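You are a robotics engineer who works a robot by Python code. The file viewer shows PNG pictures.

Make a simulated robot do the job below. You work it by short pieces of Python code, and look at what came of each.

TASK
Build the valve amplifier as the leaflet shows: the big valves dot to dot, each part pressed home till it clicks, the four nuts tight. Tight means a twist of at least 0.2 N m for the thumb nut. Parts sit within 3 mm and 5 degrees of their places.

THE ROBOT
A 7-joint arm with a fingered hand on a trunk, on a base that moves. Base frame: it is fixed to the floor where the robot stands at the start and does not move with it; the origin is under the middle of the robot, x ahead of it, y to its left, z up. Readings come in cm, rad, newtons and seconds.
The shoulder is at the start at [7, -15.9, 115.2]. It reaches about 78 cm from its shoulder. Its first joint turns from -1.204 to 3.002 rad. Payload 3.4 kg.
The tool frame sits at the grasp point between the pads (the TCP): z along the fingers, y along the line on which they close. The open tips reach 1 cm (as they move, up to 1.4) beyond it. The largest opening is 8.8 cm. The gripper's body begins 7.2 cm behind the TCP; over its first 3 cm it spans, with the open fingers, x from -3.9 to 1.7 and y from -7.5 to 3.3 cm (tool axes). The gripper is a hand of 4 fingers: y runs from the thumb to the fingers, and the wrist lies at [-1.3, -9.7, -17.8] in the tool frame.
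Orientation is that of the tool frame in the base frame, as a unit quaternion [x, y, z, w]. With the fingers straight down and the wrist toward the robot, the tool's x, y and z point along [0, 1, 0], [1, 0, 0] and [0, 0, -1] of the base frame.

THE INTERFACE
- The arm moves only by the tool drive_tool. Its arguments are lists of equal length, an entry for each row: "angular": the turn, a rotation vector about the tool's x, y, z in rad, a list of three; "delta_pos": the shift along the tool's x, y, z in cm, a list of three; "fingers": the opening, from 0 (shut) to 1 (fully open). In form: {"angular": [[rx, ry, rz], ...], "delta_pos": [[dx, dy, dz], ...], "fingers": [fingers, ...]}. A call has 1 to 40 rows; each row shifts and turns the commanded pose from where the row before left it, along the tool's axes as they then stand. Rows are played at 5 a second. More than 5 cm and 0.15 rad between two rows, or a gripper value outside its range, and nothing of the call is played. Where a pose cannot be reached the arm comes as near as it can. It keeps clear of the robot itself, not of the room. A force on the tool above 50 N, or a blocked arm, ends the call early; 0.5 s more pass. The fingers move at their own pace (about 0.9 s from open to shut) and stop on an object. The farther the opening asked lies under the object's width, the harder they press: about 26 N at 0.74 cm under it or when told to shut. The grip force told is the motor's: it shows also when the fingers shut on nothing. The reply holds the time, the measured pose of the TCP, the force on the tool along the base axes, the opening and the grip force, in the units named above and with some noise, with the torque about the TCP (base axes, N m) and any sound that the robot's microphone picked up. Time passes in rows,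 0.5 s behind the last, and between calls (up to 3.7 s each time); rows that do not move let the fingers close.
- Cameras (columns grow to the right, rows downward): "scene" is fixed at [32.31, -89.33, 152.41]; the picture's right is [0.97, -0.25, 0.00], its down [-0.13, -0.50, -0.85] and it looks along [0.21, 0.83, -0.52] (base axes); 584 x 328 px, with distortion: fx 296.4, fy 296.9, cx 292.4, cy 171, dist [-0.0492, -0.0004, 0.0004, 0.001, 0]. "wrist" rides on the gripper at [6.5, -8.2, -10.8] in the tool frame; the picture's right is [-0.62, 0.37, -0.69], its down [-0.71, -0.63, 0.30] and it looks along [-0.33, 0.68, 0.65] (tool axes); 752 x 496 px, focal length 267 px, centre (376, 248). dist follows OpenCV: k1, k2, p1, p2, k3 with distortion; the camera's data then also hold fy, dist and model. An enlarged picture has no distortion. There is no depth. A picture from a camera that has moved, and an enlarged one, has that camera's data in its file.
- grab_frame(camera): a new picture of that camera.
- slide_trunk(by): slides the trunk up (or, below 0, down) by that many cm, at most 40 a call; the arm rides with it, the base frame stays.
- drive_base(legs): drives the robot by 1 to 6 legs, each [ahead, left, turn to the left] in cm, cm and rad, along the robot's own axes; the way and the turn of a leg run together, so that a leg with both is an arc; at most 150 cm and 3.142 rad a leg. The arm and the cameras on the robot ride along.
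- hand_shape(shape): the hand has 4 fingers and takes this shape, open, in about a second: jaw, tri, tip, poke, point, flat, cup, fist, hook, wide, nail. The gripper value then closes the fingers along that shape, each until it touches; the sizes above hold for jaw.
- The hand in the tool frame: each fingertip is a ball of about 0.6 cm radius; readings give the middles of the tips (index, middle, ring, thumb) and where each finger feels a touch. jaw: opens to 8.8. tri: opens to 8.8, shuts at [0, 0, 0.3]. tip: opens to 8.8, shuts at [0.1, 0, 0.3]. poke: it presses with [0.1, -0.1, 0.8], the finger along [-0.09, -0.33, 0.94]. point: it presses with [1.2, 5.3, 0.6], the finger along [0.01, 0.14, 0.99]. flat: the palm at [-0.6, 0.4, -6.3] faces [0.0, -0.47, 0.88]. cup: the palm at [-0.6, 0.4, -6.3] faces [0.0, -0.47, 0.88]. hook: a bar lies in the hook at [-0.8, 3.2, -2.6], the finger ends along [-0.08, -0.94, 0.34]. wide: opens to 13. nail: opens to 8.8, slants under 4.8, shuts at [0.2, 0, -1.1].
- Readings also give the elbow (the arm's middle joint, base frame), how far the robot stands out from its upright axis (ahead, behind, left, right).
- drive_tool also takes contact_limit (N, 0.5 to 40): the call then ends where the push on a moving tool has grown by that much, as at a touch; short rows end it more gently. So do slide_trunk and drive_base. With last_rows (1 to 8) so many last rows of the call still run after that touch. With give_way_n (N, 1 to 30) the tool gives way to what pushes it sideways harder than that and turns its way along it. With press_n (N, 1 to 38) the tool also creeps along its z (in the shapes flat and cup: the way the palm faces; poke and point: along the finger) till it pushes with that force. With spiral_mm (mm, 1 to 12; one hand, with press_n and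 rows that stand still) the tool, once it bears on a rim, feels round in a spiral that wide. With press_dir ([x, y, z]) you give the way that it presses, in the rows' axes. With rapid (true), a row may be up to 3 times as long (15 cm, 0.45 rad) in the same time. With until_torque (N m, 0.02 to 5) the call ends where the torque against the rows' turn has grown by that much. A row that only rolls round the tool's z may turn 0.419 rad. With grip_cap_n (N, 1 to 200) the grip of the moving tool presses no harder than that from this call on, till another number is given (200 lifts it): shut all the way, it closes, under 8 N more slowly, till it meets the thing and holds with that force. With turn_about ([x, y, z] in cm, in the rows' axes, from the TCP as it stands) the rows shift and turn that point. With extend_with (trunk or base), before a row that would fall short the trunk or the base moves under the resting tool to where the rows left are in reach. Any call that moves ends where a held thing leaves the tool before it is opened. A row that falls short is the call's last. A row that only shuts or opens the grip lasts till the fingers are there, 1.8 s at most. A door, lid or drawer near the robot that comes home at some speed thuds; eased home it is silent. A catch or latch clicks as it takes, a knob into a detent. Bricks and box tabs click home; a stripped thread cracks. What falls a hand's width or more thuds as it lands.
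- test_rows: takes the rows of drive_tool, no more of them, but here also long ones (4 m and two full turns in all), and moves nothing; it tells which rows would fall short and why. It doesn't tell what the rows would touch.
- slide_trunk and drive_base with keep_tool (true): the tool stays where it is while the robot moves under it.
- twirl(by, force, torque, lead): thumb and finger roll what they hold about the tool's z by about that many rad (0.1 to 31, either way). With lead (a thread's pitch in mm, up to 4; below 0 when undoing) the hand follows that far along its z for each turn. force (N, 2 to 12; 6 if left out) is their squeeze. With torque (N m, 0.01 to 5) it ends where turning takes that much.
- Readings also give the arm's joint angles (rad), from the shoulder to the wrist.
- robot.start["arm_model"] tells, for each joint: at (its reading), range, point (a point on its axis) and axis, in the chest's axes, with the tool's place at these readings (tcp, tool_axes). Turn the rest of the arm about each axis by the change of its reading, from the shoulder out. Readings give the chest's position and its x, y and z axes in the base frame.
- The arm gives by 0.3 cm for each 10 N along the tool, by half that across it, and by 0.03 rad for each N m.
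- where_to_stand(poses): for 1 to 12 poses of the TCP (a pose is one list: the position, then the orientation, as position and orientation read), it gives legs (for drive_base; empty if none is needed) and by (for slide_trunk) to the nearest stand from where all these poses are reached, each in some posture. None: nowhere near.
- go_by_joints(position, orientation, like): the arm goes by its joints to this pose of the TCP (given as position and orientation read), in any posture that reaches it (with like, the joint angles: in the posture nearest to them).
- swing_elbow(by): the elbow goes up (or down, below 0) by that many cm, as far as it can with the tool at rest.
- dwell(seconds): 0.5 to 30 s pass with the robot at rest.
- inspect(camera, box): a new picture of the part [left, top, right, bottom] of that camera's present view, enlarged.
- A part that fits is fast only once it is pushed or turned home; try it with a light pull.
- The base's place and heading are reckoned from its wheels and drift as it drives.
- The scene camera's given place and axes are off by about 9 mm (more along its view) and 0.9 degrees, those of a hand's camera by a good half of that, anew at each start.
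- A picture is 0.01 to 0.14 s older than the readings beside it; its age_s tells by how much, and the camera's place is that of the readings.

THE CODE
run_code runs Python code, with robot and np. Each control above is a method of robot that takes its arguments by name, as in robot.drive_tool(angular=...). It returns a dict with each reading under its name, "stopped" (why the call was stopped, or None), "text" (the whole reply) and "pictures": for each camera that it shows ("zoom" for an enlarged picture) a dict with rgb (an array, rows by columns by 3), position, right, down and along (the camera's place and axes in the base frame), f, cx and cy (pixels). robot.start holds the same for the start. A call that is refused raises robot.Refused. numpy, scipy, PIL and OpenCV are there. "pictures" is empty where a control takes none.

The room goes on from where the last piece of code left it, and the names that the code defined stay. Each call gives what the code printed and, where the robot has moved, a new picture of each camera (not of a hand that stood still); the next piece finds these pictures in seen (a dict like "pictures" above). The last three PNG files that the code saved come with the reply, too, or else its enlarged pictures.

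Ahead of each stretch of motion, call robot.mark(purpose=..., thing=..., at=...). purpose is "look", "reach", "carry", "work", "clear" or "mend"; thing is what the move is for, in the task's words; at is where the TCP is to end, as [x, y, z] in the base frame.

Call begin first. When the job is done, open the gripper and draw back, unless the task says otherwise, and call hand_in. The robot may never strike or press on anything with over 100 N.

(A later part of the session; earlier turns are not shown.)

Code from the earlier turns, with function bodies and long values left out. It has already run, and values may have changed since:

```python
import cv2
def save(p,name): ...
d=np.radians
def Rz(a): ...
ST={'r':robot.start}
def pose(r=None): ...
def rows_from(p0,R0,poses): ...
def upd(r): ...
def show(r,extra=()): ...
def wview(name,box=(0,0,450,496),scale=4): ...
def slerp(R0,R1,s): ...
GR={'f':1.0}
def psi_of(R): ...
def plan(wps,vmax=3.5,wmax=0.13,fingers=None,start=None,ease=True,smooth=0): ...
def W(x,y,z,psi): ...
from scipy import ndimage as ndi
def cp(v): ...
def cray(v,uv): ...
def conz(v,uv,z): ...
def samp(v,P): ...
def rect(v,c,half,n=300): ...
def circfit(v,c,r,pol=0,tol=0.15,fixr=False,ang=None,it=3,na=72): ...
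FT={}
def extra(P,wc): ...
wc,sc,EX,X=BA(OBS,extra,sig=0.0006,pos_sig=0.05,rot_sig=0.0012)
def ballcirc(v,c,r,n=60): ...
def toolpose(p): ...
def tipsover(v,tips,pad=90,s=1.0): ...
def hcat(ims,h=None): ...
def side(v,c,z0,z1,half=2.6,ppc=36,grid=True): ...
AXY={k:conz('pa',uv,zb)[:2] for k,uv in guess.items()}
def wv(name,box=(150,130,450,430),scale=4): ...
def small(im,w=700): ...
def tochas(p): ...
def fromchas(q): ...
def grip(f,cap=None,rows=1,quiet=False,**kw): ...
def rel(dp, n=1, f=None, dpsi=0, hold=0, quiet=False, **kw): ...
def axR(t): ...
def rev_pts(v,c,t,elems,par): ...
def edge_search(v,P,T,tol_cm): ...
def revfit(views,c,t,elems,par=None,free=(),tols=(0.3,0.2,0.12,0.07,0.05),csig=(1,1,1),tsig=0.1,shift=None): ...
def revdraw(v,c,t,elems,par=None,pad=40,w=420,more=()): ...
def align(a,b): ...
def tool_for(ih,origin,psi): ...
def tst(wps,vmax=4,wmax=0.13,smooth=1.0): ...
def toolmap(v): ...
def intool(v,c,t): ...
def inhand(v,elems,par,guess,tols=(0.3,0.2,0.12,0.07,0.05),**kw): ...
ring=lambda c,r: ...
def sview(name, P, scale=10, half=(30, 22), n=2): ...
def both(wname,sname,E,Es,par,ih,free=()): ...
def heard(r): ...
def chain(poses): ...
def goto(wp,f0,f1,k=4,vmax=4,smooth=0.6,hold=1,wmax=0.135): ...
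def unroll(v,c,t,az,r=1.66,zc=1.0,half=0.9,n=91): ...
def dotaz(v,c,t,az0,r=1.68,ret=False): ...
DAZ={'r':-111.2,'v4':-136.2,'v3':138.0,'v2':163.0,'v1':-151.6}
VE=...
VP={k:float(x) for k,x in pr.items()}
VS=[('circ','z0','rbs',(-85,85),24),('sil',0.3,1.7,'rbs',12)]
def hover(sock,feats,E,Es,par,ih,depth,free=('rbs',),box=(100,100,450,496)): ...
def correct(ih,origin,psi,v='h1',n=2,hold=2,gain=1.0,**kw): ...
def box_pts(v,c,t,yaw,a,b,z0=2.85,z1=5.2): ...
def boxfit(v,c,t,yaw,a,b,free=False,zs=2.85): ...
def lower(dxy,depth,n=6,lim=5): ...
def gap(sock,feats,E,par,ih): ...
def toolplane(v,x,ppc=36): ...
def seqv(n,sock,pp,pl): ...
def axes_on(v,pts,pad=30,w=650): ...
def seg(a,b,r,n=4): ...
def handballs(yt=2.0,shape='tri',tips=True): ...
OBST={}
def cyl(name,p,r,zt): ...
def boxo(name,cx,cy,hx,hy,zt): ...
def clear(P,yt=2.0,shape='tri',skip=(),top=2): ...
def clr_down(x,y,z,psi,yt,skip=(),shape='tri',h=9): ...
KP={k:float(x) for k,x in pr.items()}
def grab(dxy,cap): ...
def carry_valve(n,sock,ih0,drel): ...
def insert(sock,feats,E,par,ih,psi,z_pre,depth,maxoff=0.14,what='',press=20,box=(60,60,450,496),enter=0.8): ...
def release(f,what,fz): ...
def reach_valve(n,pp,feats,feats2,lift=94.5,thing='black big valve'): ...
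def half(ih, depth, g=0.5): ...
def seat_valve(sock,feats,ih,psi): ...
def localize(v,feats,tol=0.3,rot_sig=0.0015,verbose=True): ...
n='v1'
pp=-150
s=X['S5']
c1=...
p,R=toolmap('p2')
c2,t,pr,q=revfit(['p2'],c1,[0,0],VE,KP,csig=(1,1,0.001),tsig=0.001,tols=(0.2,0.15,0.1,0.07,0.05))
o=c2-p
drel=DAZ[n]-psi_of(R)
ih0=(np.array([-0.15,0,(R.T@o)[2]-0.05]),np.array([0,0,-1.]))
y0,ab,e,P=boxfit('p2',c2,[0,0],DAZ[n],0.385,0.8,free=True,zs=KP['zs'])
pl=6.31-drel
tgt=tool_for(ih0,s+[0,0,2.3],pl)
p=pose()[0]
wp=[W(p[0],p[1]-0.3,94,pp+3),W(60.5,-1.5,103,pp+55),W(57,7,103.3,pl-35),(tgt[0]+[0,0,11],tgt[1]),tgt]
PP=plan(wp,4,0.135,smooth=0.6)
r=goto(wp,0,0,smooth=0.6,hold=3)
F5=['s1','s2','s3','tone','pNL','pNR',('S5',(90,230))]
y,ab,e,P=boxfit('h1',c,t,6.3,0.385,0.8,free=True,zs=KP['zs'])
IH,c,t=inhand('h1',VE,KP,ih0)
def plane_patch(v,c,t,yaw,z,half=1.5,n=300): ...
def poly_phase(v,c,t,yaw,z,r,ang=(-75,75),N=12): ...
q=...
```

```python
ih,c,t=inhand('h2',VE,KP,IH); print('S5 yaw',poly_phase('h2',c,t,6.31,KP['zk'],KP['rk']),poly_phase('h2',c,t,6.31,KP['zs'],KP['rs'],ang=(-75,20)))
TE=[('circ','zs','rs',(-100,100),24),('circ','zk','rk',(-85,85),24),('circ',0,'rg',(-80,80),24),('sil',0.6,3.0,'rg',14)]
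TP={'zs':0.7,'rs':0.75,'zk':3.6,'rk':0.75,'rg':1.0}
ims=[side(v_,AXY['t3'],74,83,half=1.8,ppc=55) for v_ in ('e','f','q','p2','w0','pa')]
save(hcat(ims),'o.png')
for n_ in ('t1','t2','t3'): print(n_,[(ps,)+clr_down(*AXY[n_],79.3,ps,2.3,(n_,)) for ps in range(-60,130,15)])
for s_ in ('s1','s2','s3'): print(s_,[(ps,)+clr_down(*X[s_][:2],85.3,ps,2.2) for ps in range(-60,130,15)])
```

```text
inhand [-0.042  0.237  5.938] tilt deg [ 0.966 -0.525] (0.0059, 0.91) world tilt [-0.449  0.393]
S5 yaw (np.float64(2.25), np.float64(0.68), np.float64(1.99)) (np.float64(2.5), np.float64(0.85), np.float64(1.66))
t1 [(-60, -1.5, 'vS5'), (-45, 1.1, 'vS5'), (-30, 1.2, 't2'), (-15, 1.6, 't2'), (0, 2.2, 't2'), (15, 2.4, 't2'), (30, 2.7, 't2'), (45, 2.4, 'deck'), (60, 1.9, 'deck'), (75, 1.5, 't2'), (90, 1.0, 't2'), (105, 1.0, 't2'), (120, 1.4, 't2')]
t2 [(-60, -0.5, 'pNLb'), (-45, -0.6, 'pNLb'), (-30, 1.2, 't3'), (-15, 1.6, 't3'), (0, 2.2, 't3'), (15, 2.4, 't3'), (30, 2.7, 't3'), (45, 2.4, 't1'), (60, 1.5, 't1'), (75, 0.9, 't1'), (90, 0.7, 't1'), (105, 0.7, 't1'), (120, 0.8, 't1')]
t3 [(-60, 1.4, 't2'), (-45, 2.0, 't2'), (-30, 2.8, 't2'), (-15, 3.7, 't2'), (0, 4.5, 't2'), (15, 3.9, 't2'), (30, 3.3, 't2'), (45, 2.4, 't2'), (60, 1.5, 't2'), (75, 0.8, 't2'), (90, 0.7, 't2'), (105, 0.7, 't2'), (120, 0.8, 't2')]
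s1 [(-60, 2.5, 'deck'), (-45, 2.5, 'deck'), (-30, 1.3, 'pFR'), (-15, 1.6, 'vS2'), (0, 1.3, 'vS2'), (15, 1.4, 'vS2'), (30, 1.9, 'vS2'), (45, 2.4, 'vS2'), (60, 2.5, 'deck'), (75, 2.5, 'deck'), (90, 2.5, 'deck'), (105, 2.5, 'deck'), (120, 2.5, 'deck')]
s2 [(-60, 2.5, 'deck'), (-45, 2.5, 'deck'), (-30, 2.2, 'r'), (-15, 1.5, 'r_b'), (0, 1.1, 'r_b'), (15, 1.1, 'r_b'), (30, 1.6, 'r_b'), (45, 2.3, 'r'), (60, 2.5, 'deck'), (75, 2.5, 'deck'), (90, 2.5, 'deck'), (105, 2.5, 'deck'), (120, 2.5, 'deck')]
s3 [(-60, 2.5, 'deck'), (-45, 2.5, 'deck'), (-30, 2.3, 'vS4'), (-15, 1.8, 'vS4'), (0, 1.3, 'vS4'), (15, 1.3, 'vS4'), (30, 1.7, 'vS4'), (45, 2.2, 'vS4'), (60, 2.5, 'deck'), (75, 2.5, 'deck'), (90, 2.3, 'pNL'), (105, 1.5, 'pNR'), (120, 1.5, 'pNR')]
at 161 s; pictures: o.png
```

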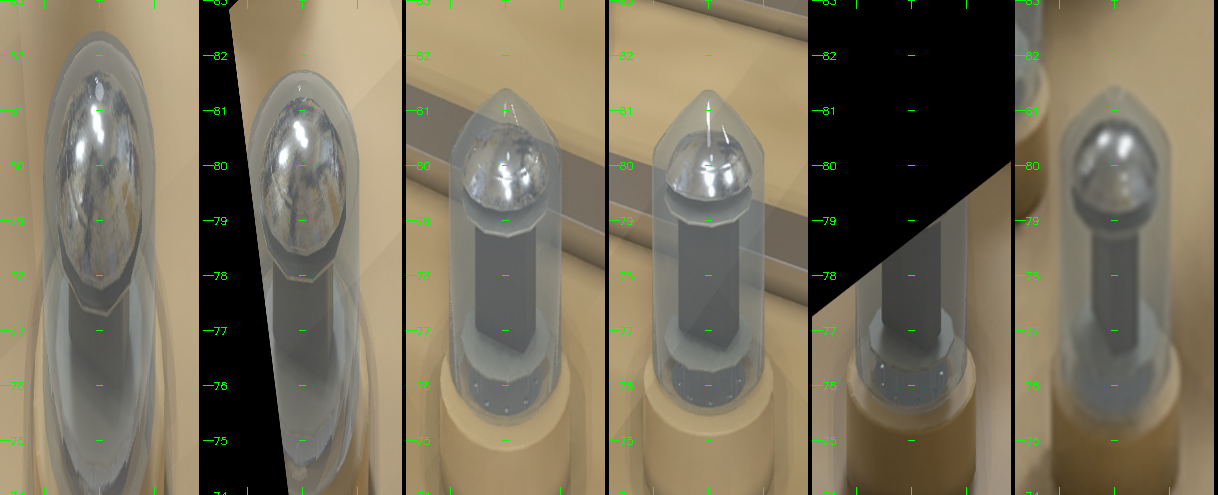

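```python
TE=[('circ','zs','rs',(-100,100),24),('circ','zk','rk',(-85,85),24),('circ','zb','rb',(-70,70),20),('sil',0.8,3.2,'rg',16)]
TP={'zs':0.8,'rs':0.78,'zk':3.5,'rk':0.78,'rg':1.0,'zb':0.15,'rb':0.85}
TA={}
for n_,vs in (('t3',['q','p2','e','f','d']),('t2',['q','p2','e','d','c']),('t1',['q','d','c'])):
    c,t,pr,q=revfit(vs,np.r_[AXY[n_],76.15],[0,0],TE,TP,free=tuple(TP) if n_=='t3' else (),csig=(0.3,0.3,0.001),tsig=0.001,tols=(0.2,0.15,0.1,0.07,0.05)); TA[n_]=c; TP={k:float(x) for k,x in pr.items()}
    print(n_,c,{k:round(float(x),3) for k,x in pr.items()},q)
im0=[revdraw(v_,TA['t3'],[0,0],TE,TP,pad=30,w=330) for v_ in ('q','f')]
def reach(wp,thing,f1,yt,skip,k=4,smooth=0.5,shape='tri',at=None):
    PP=plan(wp,4,0.135,smooth=smooth); cl=[clear(P,yt,shape,skip=skip,top=1)[0] for P in PP]; print('clear',cl[0],min(cl[1:]))
    assert min(cl[1:])[0]>0.5,cl
    robot.mark(purpose='reach',thing=thing,at=[float(x) for x in (at if at is not None else wp[-1][0])])
    return goto(wp,GR['f'],f1,k=k,smooth=smooth,hold=2)
n='t1';c=TA[n];p,R=pose()
r=reach([(p+[0,0,8.8],R),W(54.5,2,98,38),W(c[0],c[1],93,45),W(c[0],c[1],83.3,45)],'first small valve',0.44,2.7,(n,),at=[c[0],c[1],79.5])
v=wview('q',(60,60,450,496)); localize('q',['n1','n2','n3','barB_f','barA_f','can3'])
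c1,t,pr,q=revfit(['q'],c,[0,0],TE,TP,csig=(1,1,0.001),tsig=0.001,tols=(0.2,0.15,0.1,0.07,0.05)); print('seen',c1-c,q); p,R=toolmap('q'); print(c1-p)
save(hcat(im0+[revdraw('q',c1,t,TE,TP,pad=60,w=400)]),'o.png')
```

```text
t3 [ 54.425 -14.448  76.15 ] {'zs': 0.758, 'rs': 0.78, 'zk': 3.281, 'rk': 0.776, 'rg': 1.023, 'zb': 0.052, 'rb': 0.692} (0.0071, 0.86)
t2 [53.498 -8.499 76.15 ] {'zs': 0.758, 'rs': 0.78, 'zk': 3.281, 'rk': 0.776, 'rg': 1.023, 'zb': 0.052, 'rb': 0.692} (0.013, 0.8)
t1 [52.563 -2.562 76.15 ] {'zs': 0.758, 'rs': 0.78, 'zk': 3.281, 'rk': 0.776, 'rg': 1.023, 'zb': 0.052, 'rb': 0.692} (0.0113, 0.79)
clear (0.4, 'vS5') (2.7, 'vS5')
t 163.4 p [52.77 -2.47 83.29] psi 44.82 tilt [ 0.362 -0.026] F [0.7, -0.4, -0.2] T [-0.01, -0.01, 0.02] w 3.96 g 0.1 stop None
    mean force [0.44, -0.13, -0.16]
    joints allow a turn about the tool's z of [1.745, -5.061]
    joint angles [2.573, 0.951, -1.491, 2.211, -1.045, 1.082, 0.339]
    elbow [45.59, 3.99, 126.94]
loc q [ 0.072 -0.068  0.015] [-0.013 -0.017  0.048] res mm 0.09 ['n2', 'barB_f']
seen [-0.011  0.011 -0.   ] (0.0072, 0.88)
[-0.225 -0.128 -7.161]
at 163 s; pictures: scene, wrist, o.png
```

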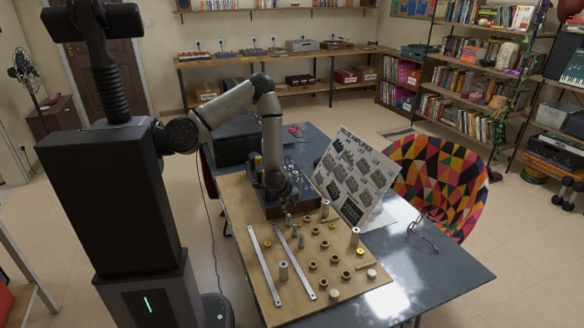

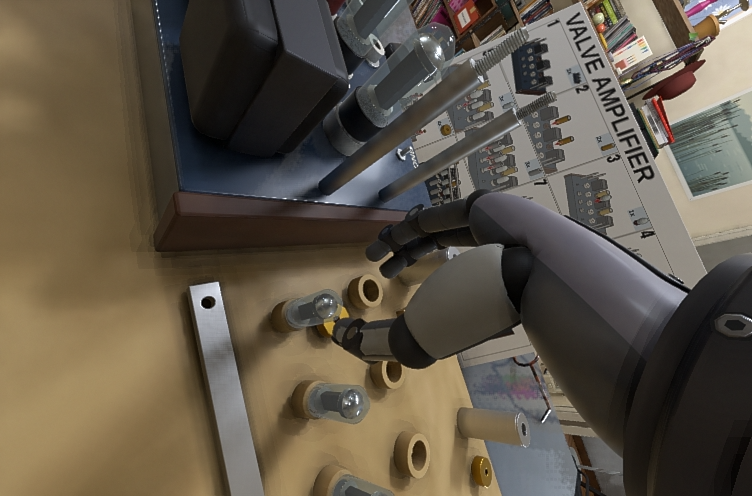

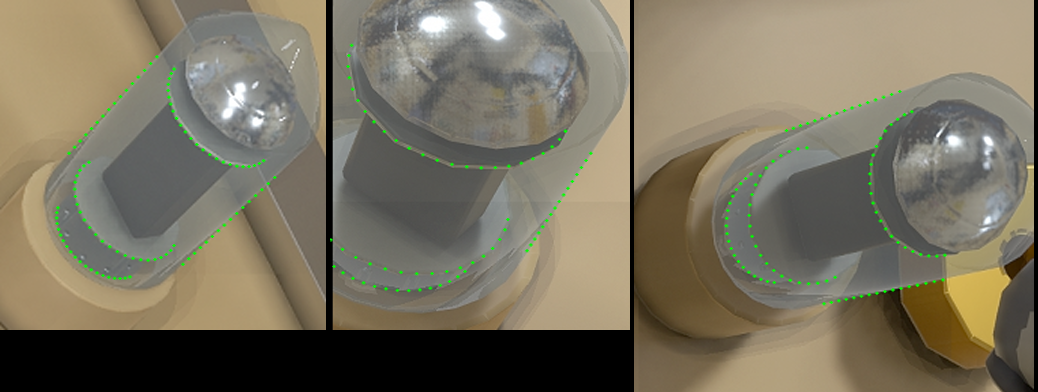

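```python
TE=[('circ','zs','rs',(-100,100),24),('circ','zk','rk',(-85,85),24),('sil',0.5,3.2,'rg',16)]
TS=[('sil',0.3,2.6,'rgs',20)]; TP['rgs']=1.0
def down_and_grab(c1,zt,E,par,feats,cap,gain=0.6,maxoff=0.35):
    p,R=toolmap('q')
    r=rel([gain*(c1[0]-p[0]),gain*(c1[1]-p[1]),zt-p[2]],n=4,hold=2,quiet=True)
    v=wview('p2',(100,100,450,496)); localize('p2',feats,verbose=False); p,R=toolmap('p2')
    c2,t,pr,q=revfit(['p2'],c1,[0,0],E,par,csig=(1,1,0.001),tsig=0.001,tols=(0.25,0.15,0.1,0.07,0.05)); o=c2-p; print('rel',o,q,c2-c1)
    save(revdraw('p2',c2,t,E,par,pad=80,w=400),'o.png')
    assert np.hypot(*o[:2])<maxoff and q[0]<0.016 and np.linalg.norm(c2-c1)<0.25
    grab([o[0]*0.85,o[1]*0.85],cap)
    return (np.array([-0.08,0,(R.T@o)[2]-0.05]),np.array([0,0,-1.]))
def carry(wp,thing,yt,skip,at,smooth=0.6,shape='tri',mincl=0.7):
    PP=plan(wp,4,0.135,smooth=smooth); cl=[clear(P,yt,shape,skip=skip,top=1)[0] for P in PP]; print('clear',min(cl))
    assert min(cl)[0]>mincl,cl
    robot.mark(purpose='carry',thing=thing,at=[float(x) for x in at])
    r=goto(wp,0,0,smooth=smooth,hold=3); print(r['fingertips']); return r
ih0=down_and_grab(c1,79.6,TE,TP,['n2','barB_f','n1'],15); del OBST[n]
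robot.mark(purpose='carry',thing='first small valve',at=[float(X['s1'][0]),float(X['s1'][1]),85.7])
r=rel([0,0,2.0],n=2,quiet=True); p=pose()[0]
tgt=tool_for(ih0,X['s1']+[0,0,1.9],70)
r=carry([W(p[0]+1,p[1]-0.5,92,48),W(57,1,100.5,55),W(61,11,100,62),(tgt[0]+[0.7,-1,6],tgt[1]),tgt],'first small valve',1.2,(),tgt[0]-[0,0,1.9])
Fs1=['vol','s2','s3','pFL','pFR',('s1',(130,290))]
FT['s1o']=FT['s2o']=FT['s3o']=(1.15,-1)
for k in ('s1','s2','s3'):
    X[k+'o']=X[k].copy(); print(k,circfit('b',X[k],1.15,-1,ang=(-60,60),tol=0.2)[1])
IH,c,t,off=hover('s1',Fs1,TE,TS,TP,ih0,0.7,free=('rgs',),box=(60,60,450,496))
```

```text
loc p2 [-0.042 -0.038  0.023] [-0.012 -0.016  0.071] res mm 0.13 ['n2', 'barB_f']
rel [-0.174  0.09  -3.356] (0.0054, 0.99) [-0.008 -0.005 -0.   ]
t 166.9 p [52.63 -2.54 79.54] psi 44.82 tilt [ 0.212 -0.088] F [1.0, -0.2, 1.0] T [-0.01, -0.01, -0.02] w 1.06 g 14.8 stop None
    touch [[0.62, 0.64, 0.36], [-0.66, 0.79, 0.29], None, [-0.01, -1.12, 0.15]]
    joints allow a turn about the tool's z of [3.491, -5.061]
    fingertips [[0.83, 0.94, 0.41], [-0.78, 1.02, 0.33], [-2.07, -0.6, -5.15], [0.07, -1.41, 0.16]]
clear (3.9, 'pNLb')
t 171.5 p [60.61 29.35 87.55] psi 70.08 tilt [ 0.206 -0.152] F [0.3, -0.5, -1.0] T [0.01, 0.0, 0.03] w 1.08 g 14.9 stop None
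    mean force [0.11, 0.28, -0.37]
    touch [[0.56, 0.69, 0.33], [-0.69, 0.83, 0.3], None, [0.0, -1.06, 0.17]]
    joints allow a turn about the tool's z of [2.793, -1.396]
    joint angles [2.032, 0.431, -0.911, 1.569, -1.281, 0.85, 1.182]
    elbow [36.1, 19.79, 124.66]
[[0.66, 0.98, 0.42], [-0.78, 1.02, 0.33], [-2.07, -0.42, -5.47], [0.07, -1.41, 0.16]]
s1 1.1795049906077975
s2 1.1560847089578348
s3 1.0967685517712351
loc h1 [ 0.063 -0.058 -0.061] [ 0.003 -0.001 -0.033] res mm 0.06 ['vol', 's2', 's1']
inhand [-0.161 -0.034  3.428] tilt deg [0.414 1.499] (0.0064, 0.75) world tilt [-0.01   1.703]
  wrist only tip [-0.145 -0.166  0.969]
inhand [-0.109 -0.097  3.292] tilt deg [0.579 0.783] (0.0085, 0.83) world tilt [-0.409  1.086] {'rgs': 1.04}
  tip off [-0.21  -0.2    1.105] psi 70.119141777095
at 172 s; pictures: scene, wrist, o.png
```

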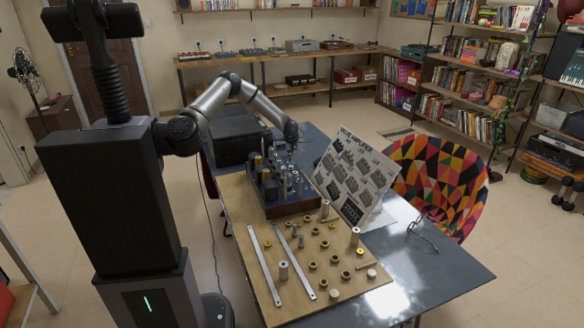

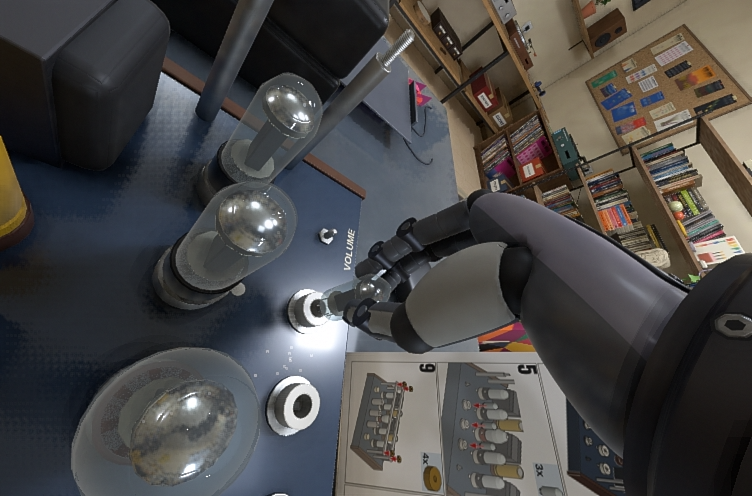

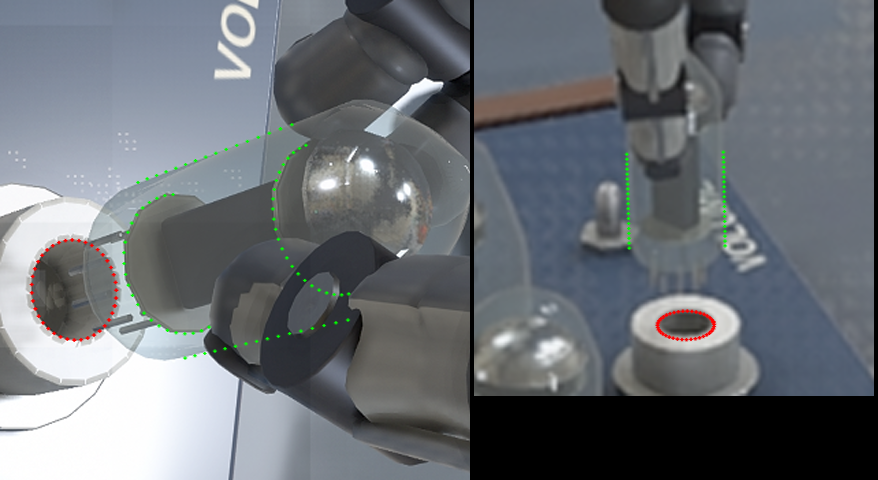

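```python
for s_,P_ in (('S1',KP),('S2',KP)):
    cc,tt,pr,q=revfit(['h1'],X[s_]+[0,0,0.08],[0,0],VE,P_,tsig=0.01,tols=(0.15,0.1,0.07,0.05)); print(s_,cc-X[s_],np.degrees(tt),q,poly_phase('h1',cc,tt,6.31,P_['zk'],P_['rk']),poly_phase('h1',cc,tt,6.31,P_['zs'],P_['rs']))
def seat(sock,feats,E,par,ih,psi,z_pre,depth,what,fopen,press=16,firm=10,maxoff=0.12,enter=0.6):
    ok=insert(sock,feats,E,par,half(ih,depth),psi,z_pre,depth,what=what,press=press,maxoff=maxoff,enter=enter); print('snap',ok)
    if not ok:
        gap(sock,feats,E,par,ih); return False
    if ST['r']['contact_force'][2]<firm*0.7: grip(0,rows=3,press_n=firm)
    release(fopen,what,ST['r']['contact_force'][2])
    gap(sock,feats,E,par,ih); return True
if seat('s1',Fs1,TE,TP,IH,70,1.3,0.7,'the first small valve',0.42): cyl('ts1',X['s1'],1.05,87.5)
```

```text
S1 [ 0.008  0.125 -0.018] [0.145 0.197] (0.0075, 0.87) (np.float64(2.75), np.float64(0.79), np.float64(2.16)) (np.float64(3.0), np.float64(0.45), np.float64(1.86))
S2 [0.024 0.036 0.091] [ 0.213 -0.114] (0.0055, 0.93) (np.float64(-0.5), np.float64(0.92), np.float64(1.86)) (np.float64(0.25), np.float64(0.64), np.float64(1.89))
t 172.4 p [60.84 29.76 86.93] psi 70.08 tilt [-0.392  0.418] F [-0.4, -0.3, 0.1] T [0.03, 0.01, -0.01] w 1.08 g 14.5 stop None
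    mean force [0.11, 0.36, -0.46]
    touch [[0.57, 0.67, 0.39], [-0.64, 0.82, 0.29], None, [-0.04, -1.13, 0.2]]
    joints allow a turn about the tool's z of [2.793, -1.396]
loc h1 [-0.049  0.007  0.09 ] [-0.003 -0.     0.043] res mm 0.11 ['vol', 's2', 's1']
inhand [-0.156 -0.033  3.413] tilt deg [0.441 1.15 ] (0.0056, 0.82) world tilt [0.358 0.795]
off [-0.043  0.184  0.601] [0.019 0.225 0.481]
t 173.1 p [61.06 29.42 86.95] psi 70.08 tilt [-0.392  0.418] F [0.6, -0.6, -0.2] T [-0.03, 0.02, -0.03] w 1.08 g 14.6 stop None
    mean force [0.04, -0.24, 0.1]
    touch [[0.48, 0.63, 0.39], [-0.73, 0.81, 0.34], None, [0.07, -1.06, 0.21]]
    joints allow a turn about the tool's z of [2.793, -1.396]
loc h1 [ 0.086 -0.047 -0.009] [-0.    -0.006 -0.015] res mm 0.06 ['vol', 's2', 's1']
inhand [-0.157 -0.036  3.419] tilt deg [0.391 1.369] (0.0066, 0.79) world tilt [0.328 1.007]
off [ 0.044 -0.02   0.554] [0.105 0.016 0.427]
t 174.7 p [60.87 29.49 86.03] psi 70.08 tilt [-0.392  0.418] F [1.4, 1.6, 0.1] T [0.04, -0.03, 0.01] w 1.08 g 15.2 stop stopped in row 6: the force on the tool changed by as much as was asked; the commanded pose now lies on the row's line, as far along as the tool got
    touch [[0.54, 0.67, 0.42], [-0.66, 0.89, 0.34], None, [-0.21, -1.01, 0.22]]
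    joints allow a turn about the tool's z of [2.793, -1.396]
    stopped in row 6 the force on the tool changed by as much as was asked; the commanded pose now lies on the row's line, as far along as the tool got
down 0.9200000000000017 of 1.190382672625742
t 176.7 p [60.77 29.62 85.42] psi 70.08 tilt [0.026 0.81 ] F [0.9, -0.3, 15.3] T [-0.01, 0.0, -0.02] w 1.07 g 15.2 stop None
    mean force [0.16, -0.28, 10.66]
    touch [[0.59, 0.66, 0.38], [-0.61, 0.83, 0.43], None, [-0.07, -1.08, 0.19]]
    joints allow a turn about the tool's z of [2.618, -1.222]
    heard snap
    fingertips [[0.6, 0.88, 0.43], [-0.78, 1.02, 0.33], [-2.07, -0.42, -5.47], [-0.15, -1.28, 0.21]]
snap True
t 178.4 p [60.78 29.52 85.28] psi 70.19 tilt [-0.299  0.285] F [0.6, -0.1, 0.5] T [-0.03, -0.02, 0.0] w 3.79 g 0.1 stop None
    joints allow a turn about the tool's z of [2.793, -1.396]
loc h2 [ 0.01 -0.03 -0.03] [-0.008  0.001 -0.001] res mm 0.05 ['vol', 's2', 's1']
inhand [-0.038 -0.388  3.341] tilt deg [-4.113  8.217] (0.0121, 0.66) world tilt [6.994 5.912]
origin over seat [-0.232 -0.179 -0.372]
at 178 s; pictures: scene, wrist, o.png
```

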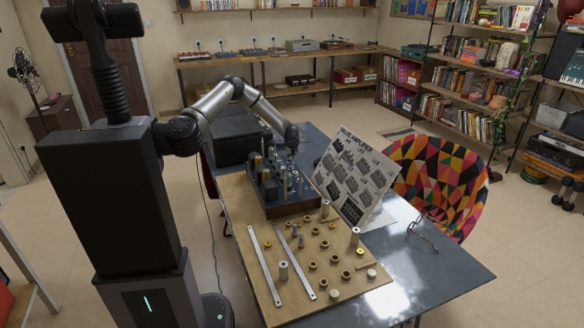

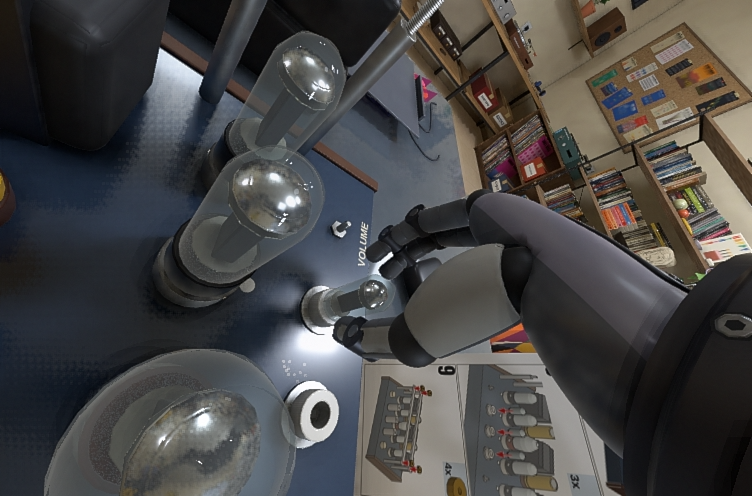

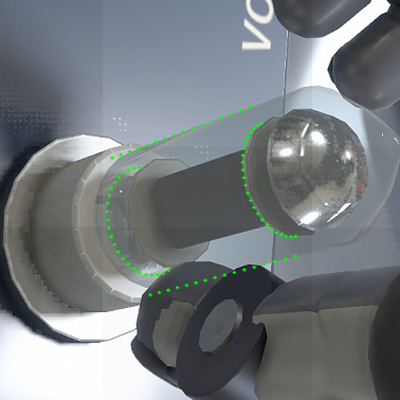

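```python
def gap(sock,feats,E,par,ih=None,dz=0.0,new=True):
    if new: wview('h2',(100,100,450,496)); localize('h2',feats,verbose=False)
    best=None
    for z in (0,0.2,0.45):
        c,t,pr,q=revfit(['h2'],X[sock]+[0,0,dz+z],[0,0],E,par,tsig=0.03,tols=(0.15,0.1,0.07,0.05))
        if best is None or q[1]>best[2][1]+0.03: best=(c,t,q)
    c,t,q=best; print('origin over seat',c-X[sock]-[0,0,dz],'tilt',np.degrees(t),q); save(revdraw('h2',c,t,E,par,pad=100,w=400),'o.png'); return None,c-X[sock]
gap('s1',Fs1,TE,TP,new=False)
def small_valve(n,sock,ordinal,feats):
    c=TA[n];p,R=pose()
    reach([(p+[0,0,7],R),W(62,14,99,62),W(57,0,98.5,52),W(c[0],c[1],90,45),W(c[0],c[1],83.3,45)],ordinal+' small valve',0.44,2.3,(n,),at=[c[0],c[1],79.6])
    FF=['n1','n2','n3','barB_f','barA_f','can3','n4']
    wview('q',(60,60,450,496)); localize('q',FF)
    c1,t,pr,q=revfit(['q'],c,[0,0],TE,TP,csig=(1,1,0.001),tsig=0.001,tols=(0.2,0.15,0.1,0.07,0.05)); print('seen',c1-c,q); assert np.linalg.norm(c1-c)<0.25
    ih0=down_and_grab(c1,79.6,TE,TP,FF,15); del OBST[n]
    tgt=tool_for(ih0,X[sock]+[0,0,1.9],70)
    robot.mark(purpose='carry',thing=ordinal+' small valve',at=[float(x) for x in tgt[0]-[0,0,1.9]])
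    rel([0,0,2.0],n=2,quiet=True); p=pose()[0]
    carry([W(p[0]+0.5,p[1]+1,91,48),W(58,0,100.5,55),W(61.5,10,100,64),(tgt[0]+[0.3,-0.5,6.5],tgt[1]),tgt],ordinal+' small valve',1.2,(),tgt[0]-[0,0,1.9])
    return hover(sock,feats,TE,TS,TP,ih0,0.7,free=('rgs',),box=(60,60,450,496))
Fs2=['vol','s3','tone','pFR',('s2',(130,290)),'D3']
IH,c,t,off=small_valve('t2','s2','second',Fs2)
```

```text
origin over seat [ 0.082  0.068 -0.211] tilt [-0.809  0.387] (0.007, 0.81)
clear (0.6, 'ts1') (2.8, 'ts1')
t 182.2 p [53.24 -8.53 83.27] psi 44.82 tilt [0.07  0.467] F [-0.1, 0.0, -0.1] T [0.0, -0.03, -0.01] w 3.92 g 0.0 stop None
    mean force [0.39, 0.21, -0.31]
    joints allow a turn about the tool's z of [4.887, -4.887]
    joint angles [2.595, 1.089, -1.681, 2.094, -1.171, 1.222, 0.389]
    elbow [46.79, 1.49, 124.84]
loc q [-0.012 -0.078  0.075] [-0.005 -0.003 -0.008] res mm 0.07 ['n1', 'n3', 'barB_f']
seen [-0.015 -0.011 -0.   ] (0.0076, 0.94)
loc p2 [-0.026 -0.034 -0.027] [-0.004  0.003  0.   ] res mm 0.00 ['barB_f']
rel [ 0.039 -0.043 -3.339] (0.0089, 0.91) [-0.01   0.028 -0.   ]
t 185.3 p [53.56 -8.44 79.53] psi 44.82 tilt [0.07  0.467] F [0.1, 0.0, 0.4] T [0.03, 0.03, 0.0] w 1.6 g 6.4 stop None
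    touch [[0.54, 0.64, 0.42], None, None, [0.03, -1.33, 0.2]]
    joints allow a turn about the tool's z of [1.92, -4.887]
    fingertips [[0.77, 0.96, 0.23], [-0.69, 1.21, 0.28], [-2.05, -0.65, -4.64], [-0.03, -1.85, 0.2]]
clear (1.8, 'ts1')
t 190.0 p [61.7  23.38 87.36] psi 69.85 tilt [-0.06  -0.338] F [-0.8, -0.5, 0.4] T [-0.02, -0.02, 0.01] w 1.32 g 14.9 stop None
    mean force [0.26, 0.13, -0.55]
    touch [[0.54, 0.69, 0.35], [-0.68, 0.73, 0.25], None, [-0.01, -1.12, 0.15]]
    joints allow a turn about the tool's z of [3.316, -1.745]
    joint angles [2.046, 0.504, -1.0, 1.646, -1.265, 0.963, 1.065]
    elbow [37.61, 18.67, 124.56]
[[0.74, 0.94, 0.24], [-0.88, 1.07, 0.34], [-2.08, -0.26, -5.56], [-0.05, -1.55, 0.14]]
loc h1 [-0.036 -0.12  -0.01 ] [ 0.019  0.006 -0.04 ] res mm 0.08 ['vol', 's3', 's2', 'D3']
inhand [-0.052 -0.022  3.397] tilt deg [-1.22   0.247] (0.0064, 0.87) world tilt [1.281 0.256]
  wrist only tip [ 0.233 -0.321  0.866]
inhand [-0.064 -0.005  3.44 ] tilt deg [-1.367  0.538] (0.0098, 0.79) world tilt [1.52  0.478] {'rgs': 0.951}
  tip off [ 0.248 -0.312  0.823] psi 69.86740616244322
at 190 s; pictures: scene, wrist, o.png
```

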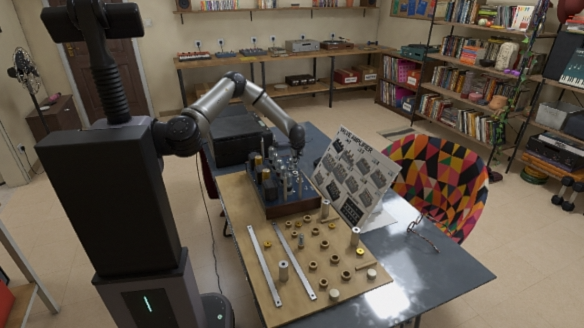

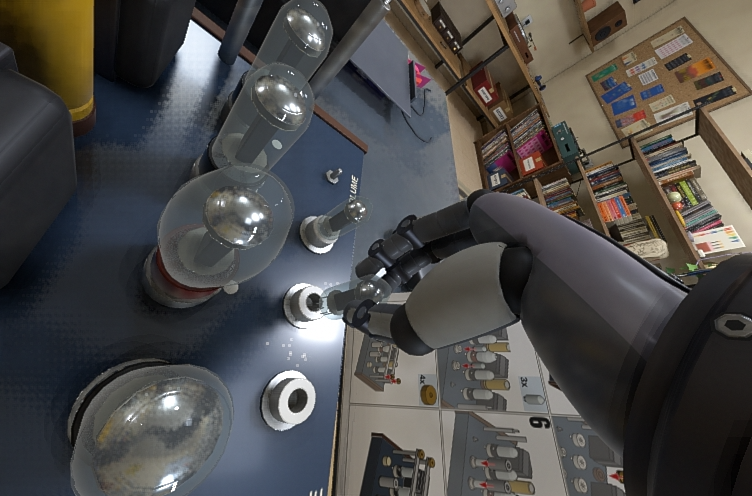

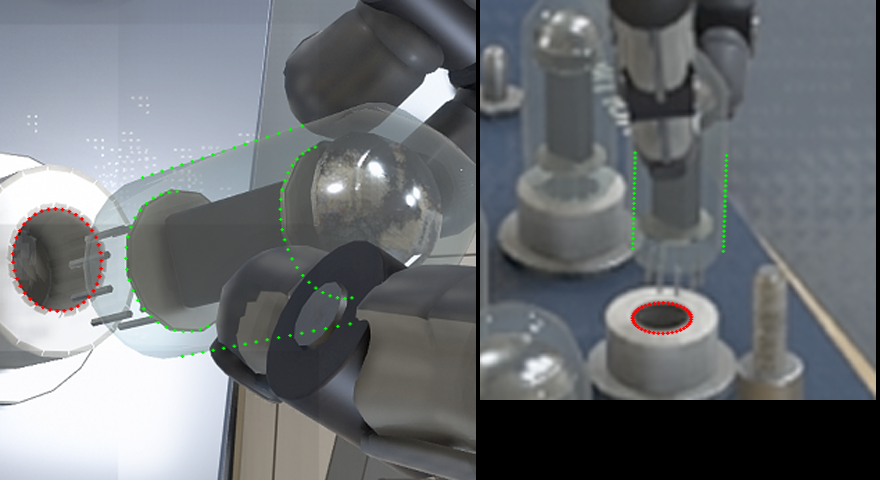

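```python
def grab(dxy,cap):
    p,R=pose(); dl=[float(x) for x in R.T@np.array([dxy[0],dxy[1],0])]
    r=upd(robot.drive_tool(angular=[[0,0,0]]*4,delta_pos=[dl]+[[0,0,0]]*3,fingers=[float(GR['f']),0.,0.,0.],grip_cap_n=cap)); GR['f']=0; show(r,['fingertips']); return r
def correct(ih,origin,psi,v='h1',n=2,hold=2,gain=0.72,**kw):
    p0,R0=toolmap(v); now=p0+R0@ih[0]; origin=np.array(origin,float); origin[:2]=now[:2]+gain*(origin[:2]-now[:2])
    p1,R1=tool_for(ih,origin,psi)
    poses=[(p0+(p1-p0)*s,slerp(R0,R1,s)) for s in np.linspace(0,1,n+1)[1:]]; poses+=[poses[-1]]*hold
    A,D=rows_from(p0,R0,poses)
    r=upd(robot.drive_tool(angular=A,delta_pos=D,fingers=[float(GR['f'])]*len(A),**kw)); show(r); return r
def show(r,extra=()):
    p,R=pose(r); s='t %.1f p %s psi %.1f F %s w %.2f g %.1f'%(r['clock'],p,psi_of(R),r['contact_force'],r['width'],r['grasp_force'])
    if r.get('mean force'): s+=' mF %s'%r['mean force']
    if r.get('heard'): s+=' HEARD %s'%r['heard']
    if r['stopped']: s+=' STOP '+r['stopped'][:70]
    for k in r:
        if k not in robot.start and k not in ('pictures','mean force','heard','touch') and not k.startswith(('joints allow','stopped in')): s+=' | %s %s'%(k,r[k])
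    for k in extra: s+=' | %s %s'%(k,r[k])
    print(s)
ok=seat('s2',Fs2,TE,TP,IH,70,1.25,0.7,'the second small valve',0.42)
if ok:
    cyl('ts2',X['s2'],1.05,87.5)
    Fs3=['vol','tone','pNR',('s3',(130,290)),'D4']
    IH,c,t,off=small_valve('t3','s3','third',Fs3)
```

```text
t 190.9 p [61.46 23.87 87.15] psi 70.1 F [0.7, -0.4, 0.3] w 1.32 g 15.8 mF [0.07, -0.04, -0.13]
loc h1 [-0.006 -0.05  -0.061] [-0.024  0.001  0.021] res mm 0.06 ['vol', 's3', 's2', 'D3']
inhand [-0.03  -0.05   3.342] tilt deg [-1.142  0.092] (0.0068, 0.89) world tilt [ 0.48  -0.394]
off [0.043 0.14  0.608] [-0.002  0.113  0.706]
t 191.9 p [61.45 23.86 87.14] psi 70.0 F [0.6, 0.2, -0.3] w 1.32 g 15.1 mF [0.23, 0.37, 0.22]
loc h1 [0.11  0.088 0.03 ] [ 0.02  -0.007 -0.066] res mm 0.06 ['vol', 's3', 's2', 'D3']
inhand [-0.039 -0.041  3.364] tilt deg [-1.154  0.279] (0.0068, 0.88) world tilt [ 0.556 -0.237]
off [0.076 0.087 0.651] [0.043 0.064 0.726]
t 193.7 p [61.52 23.83 86.03] psi 70.0 F [0.5, -0.8, -0.7] w 1.38 g 15.3 STOP stopped in row 6: the force on the tool changed by as much as was aske
down 1.1099999999999994 of 1.3888394575677523
t 195.8 p [61.42 23.83 85.47] psi 70.1 F [0.9, -1.0, 16.8] w 1.46 g 15.4 mF [0.46, -0.62, 10.99] HEARD snap | fingertips [[0.74, 0.94, 0.24], [-0.69, 1.08, 0.19], [-2.08, -0.26, -5.56], [-0.13, -1.54, 0.2]]
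snap True
t 197.2 p [61.38 23.86 85.43] psi 70.1 F [-0.3, -0.1, -0.3] w 3.59 g 0.0
loc h2 [0.14  0.041 0.057] [-0.019 -0.016  0.015] res mm 0.07 ['vol', 's3', 's2', 'D3']
origin over seat [ 0.069  0.064 -0.166] tilt [-1.112 -0.254] (0.0078, 0.84)
clear (0.6, 'ts2') (3.0, 'ts2')
t 201.0 p [ 54.54 -14.4   83.19] psi 45.0 F [-0.3, 0.6, 0.2] w 3.82 g 0.1 mF [-0.04, -0.23, -0.18] | joint angles [2.59, 1.23, -1.831, 1.927, -1.236, 1.347, 0.469] | elbow [47.8, -1.27, 121.48]
loc q [ 0.04  -0.231 -0.059] [-0.031 -0.037  0.022] res mm 0.04 ['barB_f', 'can3']
seen [ 0.013 -0.004 -0.   ] (0.0069, 0.89)
loc p2 [0.059 0.001 0.05 ] [ 0.004 -0.008 -0.004] res mm 0.01 ['n2']
rel [ 0.001 -0.06  -3.427] (0.0076, 0.9) [-0.014  0.015 -0.   ]
t 204.7 p [ 54.52 -14.54  79.68] psi 45.0 F [-0.5, 0.5, 0.0] w 1.04 g 15.0 mF [-0.15, 0.26, -0.19] | fingertips [[0.84, 0.96, 0.38], [-0.75, 1.06, 0.31], [-2.08, -0.62, -5.23], [-0.01, -1.48, 0.25]]
clear (1.8, 'ts2')
t 209.2 p [62.21 17.83 87.63] psi 70.2 F [0.6, 0.1, -0.1] w 1.03 g 14.8 mF [0.16, 0.54, -0.69] | joint angles [2.056, 0.574, -1.093, 1.712, -1.255, 1.089, 0.951] | elbow [39.44, 16.99, 124.43]
[[0.84, 0.96, 0.38], [-0.75, 1.06, 0.31], [-2.11, -0.41, -5.53], [-0.01, -1.48, 0.25]]
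loc h1 [ 0.065  0.055 -0.007] [ 0.041 -0.003 -0.027] res mm 0.06 ['vol', 'tone', 's3', 'D4']
inhand [-0.092 -0.125  3.461] tilt deg [1.161 1.276] (0.0066, 0.86) world tilt [-0.628  1.415]
  wrist only tip [ 0.083 -0.143  1.105]
inhand [ 0.006 -0.249  3.21 ] tilt deg [1.645 0.492] (0.017, 0.71) world tilt [-1.349  0.842] {'rgs': 0.841}
  tip off [-0.042 -0.22   1.357] psi 70.1610024708333
at 209 s; pictures: scene, wrist, o.png
```

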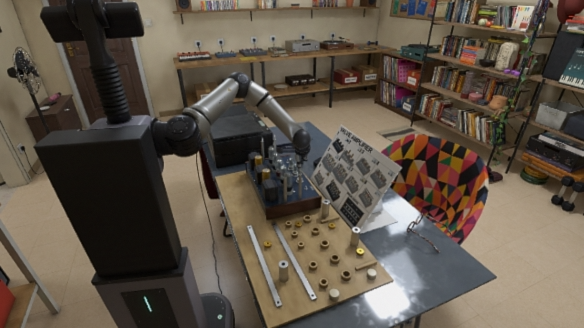

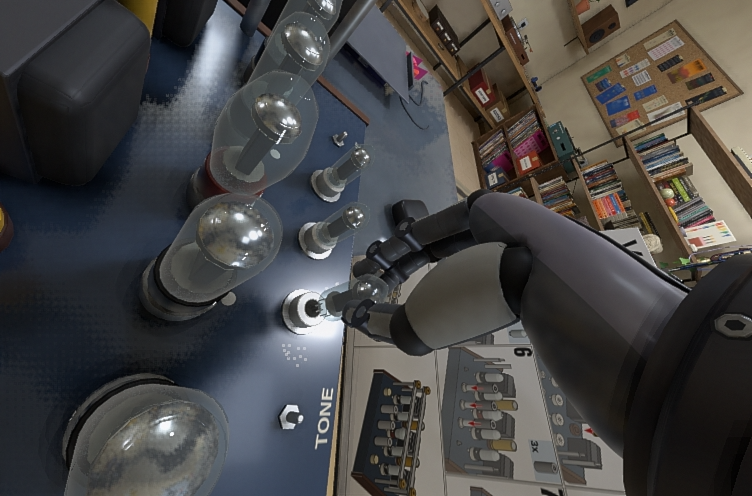

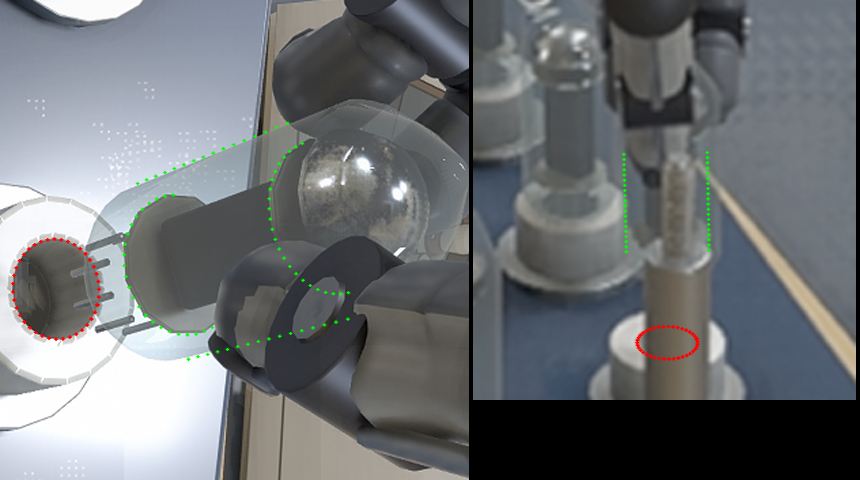

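```python
IH,c,t=inhand('h1',TE,TP,(np.array([-0.08,-0.08,3.4]),np.array([0,0,-1.])))
ok=seat('s3',Fs3,TE,TP,IH,70,1.25,0.7,'the third small valve',0.42)
if ok: cyl('ts3',X['s3'],1.05,87.5)
NE=[('circ',0,'rh',(0,350),24),('circ',0,'rt',(0,350),36),('sil',-0.6,-5.8,'r',20),('circ','zb','r',(-75,75),24)]
NP={'rh':0.595,'rt':1.47,'r':1.5,'zb':-6.6}
for n_,vs in (('can3',['b','c','d','pa']),('can2',['c','d','e','pa']),('can1',['w0','pa'])):
    c,t,pr,q=revfit(vs,X[n_],[0,0],NE,NP,free=tuple(NP),csig=(0.1,0.1,0.001),tsig=0.001,tols=(0.15,0.1,0.07,0.05)); print(n_,c-X[n_],{k:round(float(x),3) for k,x in pr.items()},q)
    if n_=='can3': NP={k:float(x) for k,x in pr.items()}
SE=[('circ',0,'ro',(-180,170),30),('circ','zf','rf',(-110,110),30)]
c,t,pr,q=revfit(['a','b','c'],X['s2'],[0,0],SE,{'ro':1.17,'zf':-1.2,'rf':1.55},free=('ro','zf','rf'),csig=(0.1,0.1,0.001),tsig=0.001,tols=(0.15,0.1,0.07,0.05)); print(c-X['s2'],pr,q,X['s2'])
for n_ in ('can1','can2','can3'): print(n_,[(ps,)+clr_down(*X[n_][:2],79.8,ps,2.8,(n_,)) for ps in range(-30,130,15)])
sv=dict(OBST)
for s_ in ('s1','s2','s3'): cyl('c'+s_,X[s_],1.5,87.8)
for s_ in ('s1','s2','s3'): print(s_,[(ps,)+clr_down(*X[s_][:2],86.0,ps,2.6,('c'+s_,'t'+s_)) for ps in range(0,100,12)])
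OBST.clear();OBST.update(sv)
```

```text
inhand [-0.089 -0.128  3.448] tilt deg [1.228 1.173] (0.0064, 0.86) world tilt [-0.726  1.341]
t 210.1 p [62.01 18.   87.09] psi 69.7 F [-0.1, 0.3, -0.1] w 1.04 g 14.8 mF [-0.18, -0.03, 0.0]
loc h1 [ 0.016 -0.147 -0.144] [-0.023  0.006 -0.061] res mm 0.08 ['vol', 'tone', 's3', 'D4']
inhand [-0.077 -0.125  3.458] tilt deg [1.096 1.12 ] (0.0052, 0.87) world tilt [-0.227  0.536]
off [-0.071  0.042  0.619] [-0.082  0.051  0.61 ]
t 212.0 p [62.18 17.9  86.11] psi 69.7 F [0.7, 1.1, 0.8] w 1.06 g 15.1 STOP stopped in row 6: the force on the tool changed by as much as was aske
down 0.980000000000004 of 1.3142744393170005
t 213.9 p [62.19 18.09 85.49] psi 69.7 F [2.3, 0.7, 15.3] w 1.10 g 14.7 mF [1.21, 0.67, 9.9] HEARD snap | fingertips [[0.78, 0.78, 0.29], [-0.69, 0.98, 0.26], [-2.11, -0.41, -5.53], [-0.01, -1.48, 0.25]]
snap True
t 215.4 p [62.01 17.87 85.55] psi 69.7 F [-0.4, -0.2, -0.2] w 3.58 g 0.2
loc h2 [ 0.011 -0.059 -0.015] [-0.005  0.003 -0.015] res mm 0.09 ['vol', 'tone', 's3', 'D4']
origin over seat [ 0.074  0.049 -0.168] tilt [-0.159 -1.251] (0.0062, 0.84)
can3 [ 0.001 -0.003 -0.   ] {'rh': 0.592, 'rt': 1.47, 'r': 1.472, 'zb': -6.793} (0.0082, 0.84)
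can2 [-0.006  0.003 -0.   ] {'rh': 0.58, 'rt': 1.484, 'r': 1.473, 'zb': -6.817} (0.0072, 0.87)
can1 [ 0.004 -0.009  0.   ] {'rh': 0.589, 'rt': 1.476, 'r': 1.477, 'zb': -6.8} (0.0087, 0.9)
[-0.003 -0.001 -0.   ] {'ro': np.float64(1.1698240253183834), 'zf': np.float64(-1.2268810114491768), 'rf': np.float64(1.5755652222172676)} (0.0041, 0.97) [61.597 23.626 82.349]
can1 [(-30, 19.0, 'deck'), (-15, 21.0, 'deck'), (0, 22.9, 'can2'), (15, 22.9, 'can2'), (30, 22.9, 'can2'), (45, 23.1, 'can2'), (60, 23.6, 'can2'), (75, 23.8, 'can2'), (90, 24.1, 'can2'), (105, 24.5, 'deck'), (120, 24.3, 'can2')]
can2 [(-30, 6.6, 'leaflet'), (-15, 6.0, 'leaflet'), (0, 5.4, 'leaflet'), (15, 4.9, 'leaflet'), (30, 4.8, 'leaflet'), (45, 4.8, 'leaflet'), (60, 4.8, 'leaflet'), (75, 5.3, 'leaflet'), (90, 5.6, 'leaflet'), (105, 5.9, 'leaflet'), (120, 6.5, 'leaflet')]
can3 [(-30, -0.1, 'pNR'), (-15, 0.9, 'pNRb'), (0, -1.2, 'pNRb'), (15, -0.4, 'pNRb'), (30, 1.9, 'pNLb'), (45, 2.6, 'deck'), (60, 1.6, 'deck'), (75, 0.7, 'deck'), (90, 0.5, 'deck'), (105, 0.5, 'deck'), (120, 0.6, 'deck')]
s1 [(0, 1.2, 'vS2'), (12, 1.2, 'vS2'), (24, 1.6, 'vS2'), (36, 2.2, 'cs2'), (48, 2.0, 'cs2'), (60, 1.3, 'cs2'), (72, 0.6, 'cs2'), (84, 0.2, 'cs2'), (96, -0.0, 'cs2')]
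s2 [(0, 1.0, 'r_b'), (12, 1.0, 'r_b'), (24, 1.2, 'r_b'), (36, 1.7, 'r_b'), (48, 1.4, 'cs1'), (60, 0.6, 'cs1'), (72, 0.1, 'cs1'), (84, -0.1, 'cs1'), (96, 0.0, 'cs1')]
s3 [(0, 1.2, 'vS4'), (12, 1.2, 'vS4'), (24, 1.4, 'vS4'), (36, 2.0, 'vS4'), (48, 1.4, 'cs2'), (60, 0.6, 'cs2'), (72, 0.1, 'cs2'), (84, -0.1, 'cs2'), (96, 0.0, 'cs2')]
at 215 s; pictures: scene, wrist, o.png
```

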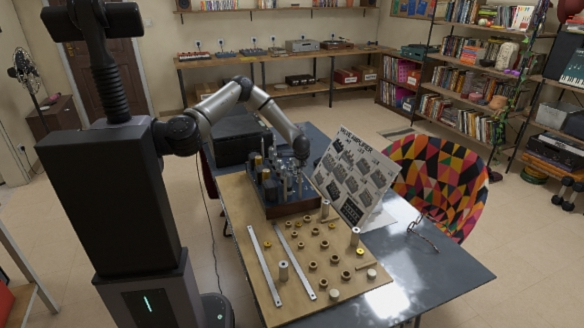

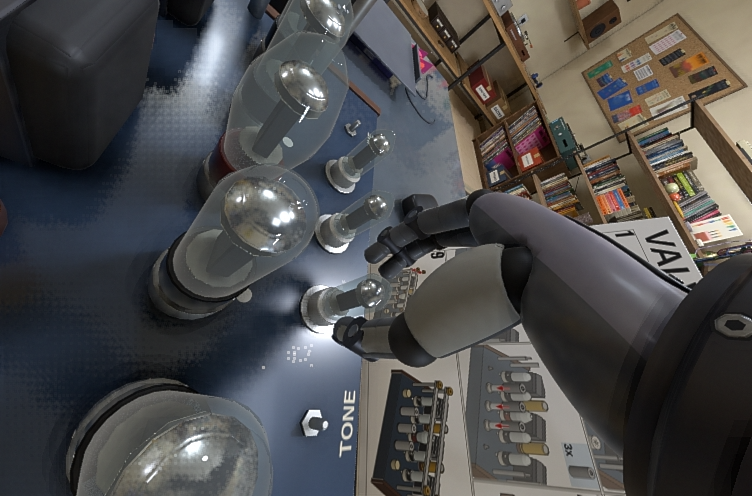

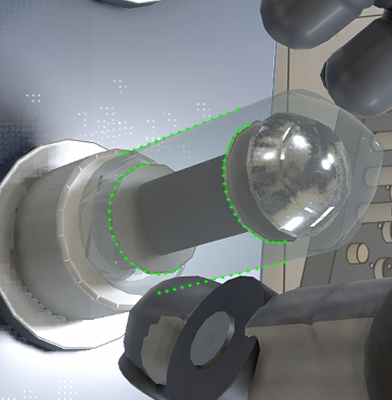

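```python
NS=[('sil',-0.8,-6.0,'rs',24)]; NP['rs']=1.47
for k in ('s1','s2','s3'): X[k+'f']=X[k]+[0,0,-1.227]; FT[k+'f']=(1.575,0); FT[k+'o']=(1.17,0)
def can_pick(n,pp,via,ordinal,feats):
    c=X[n];p,R=pose()
    reach([(p+[0,0,6.5],R)]+via+[W(c[0],c[1],89,pp),W(c[0],c[1],83.8,pp)],ordinal+' can',0.54,2.7,(n,),at=[c[0],c[1],79.9])
    wview('q',(60,60,450,496)); localize('q',feats)
    c1,t,pr,q=revfit(['q'],c,[0,0],NE,NP,csig=(1,1,0.001),tsig=0.001,tols=(0.25,0.15,0.1,0.07,0.05)); print('seen',c1-c,q); assert np.linalg.norm(c1-c)<0.3
    ih0=down_and_grab(c1,79.9,NE,NP,feats,18); del OBST[n]; return ih0
def can_carry(ih0,sock,via,ordinal,feats,pl=62):
    tgt=tool_for(ih0,X[sock]+[0,0,5.6+6.8],pl)
    robot.mark(purpose='carry',thing=ordinal+' can',at=[float(x) for x in tgt[0]-[0,0,6.8]])
    p,R=pose()
    carry([(p+[0,0,6],R)]+via+[(tgt[0]+[0.5,-0.5,2.5],tgt[1]),tgt],ordinal+' can',1.7,(),tgt[0]-[0,0,6.8])
    v=wview('h1',(60,60,450,496)); localize('h1',feats,verbose=False); sview('sc',X[sock]+[0,0,7],n=2)
    ih1,c,t=inhand('h1',NE,NP,ih0); print('  wrist only',c-axR(t)[:,2]*6.8-X[sock])
    ih,c,t,pr=both('h1','sc',NE,NS,NP,ih1,free=('rs',)); print('  both',c-axR(t)[:,2]*6.8-X[sock])
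    save(hcat([revdraw('h1',c,t,NE,pr,pad=150,w=480,more=[ring(X[sock],1.17)]),revdraw('sc',c,t,NS,pr,pad=130,w=400,more=[ring(X[sock],1.17)])]),'o.png')
    return ih1,ih
FF=['n1','n2','n3','barB_f','barA_f','n4','tone','pNR','pNL']
ih0=can_pick('can3',45,[W(66,10,95,58)],'first',FF)
Fc3=['vol','tone','pNR','pFR','pFL','D4','D3',('s3f',(120,300)),('s2f',(150,300)),('s1f',(170,300))]
ih1,ih2=can_carry(ih0,'s3',[W(69,1,94,47),W(66,10,98,56)],'first',Fc3)
```

```text
clear (1.0, 'ts3') (2.8, 'ts3')
t 217.9 p [68.69  0.35 84.06] psi 45.4 F [-0.3, -0.3, -1.1] w 4.59 g 0.0 mF [0.4, -0.37, -0.89] | joint angles [2.107, 1.004, -1.244, 1.569, -1.19, 1.047, 1.0] | elbow [46.29, 7.82, 121.27]
loc q [-0.032 -0.023  0.016] [ 0.016  0.021 -0.042] res mm 0.03 ['n3', 'tone']
seen [-0.086 -0.08  -0.   ] (0.0187, 0.6)
loc p2 [0.05  0.019 0.027] [ 0.001 -0.006  0.003] res mm 0.00 ['n3']
rel [ 0.101 -0.252  1.67 ] (0.0213, 0.56) [ 0.047 -0.075 -0.   ]
Traceback (most recent call last):
  File "code76", line 21, in <module>
    ih0=can_pick('can3',45,[W(66,10,95,58)],'first',FF)
  File "code76", line 9, in can_pick
    ih0=down_and_grab(c1,79.9,NE,NP,feats,18); del OBST[n]; return ih0
  File "code71", line 10, in down_and_grab
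    assert np.hypot(*o[:2])<maxoff and q[0]<0.016 and np.linalg.norm(c2-c1)<0.25
           ^^^^^^^^^^^^^^^^^^^^^^^^^^^^^^^^^^^^^^^^^^^^^^^^^^^^^^^^^^^^^^^^^^^^^
AssertionError
at 219 s; pictures: scene, wrist, o.png
```

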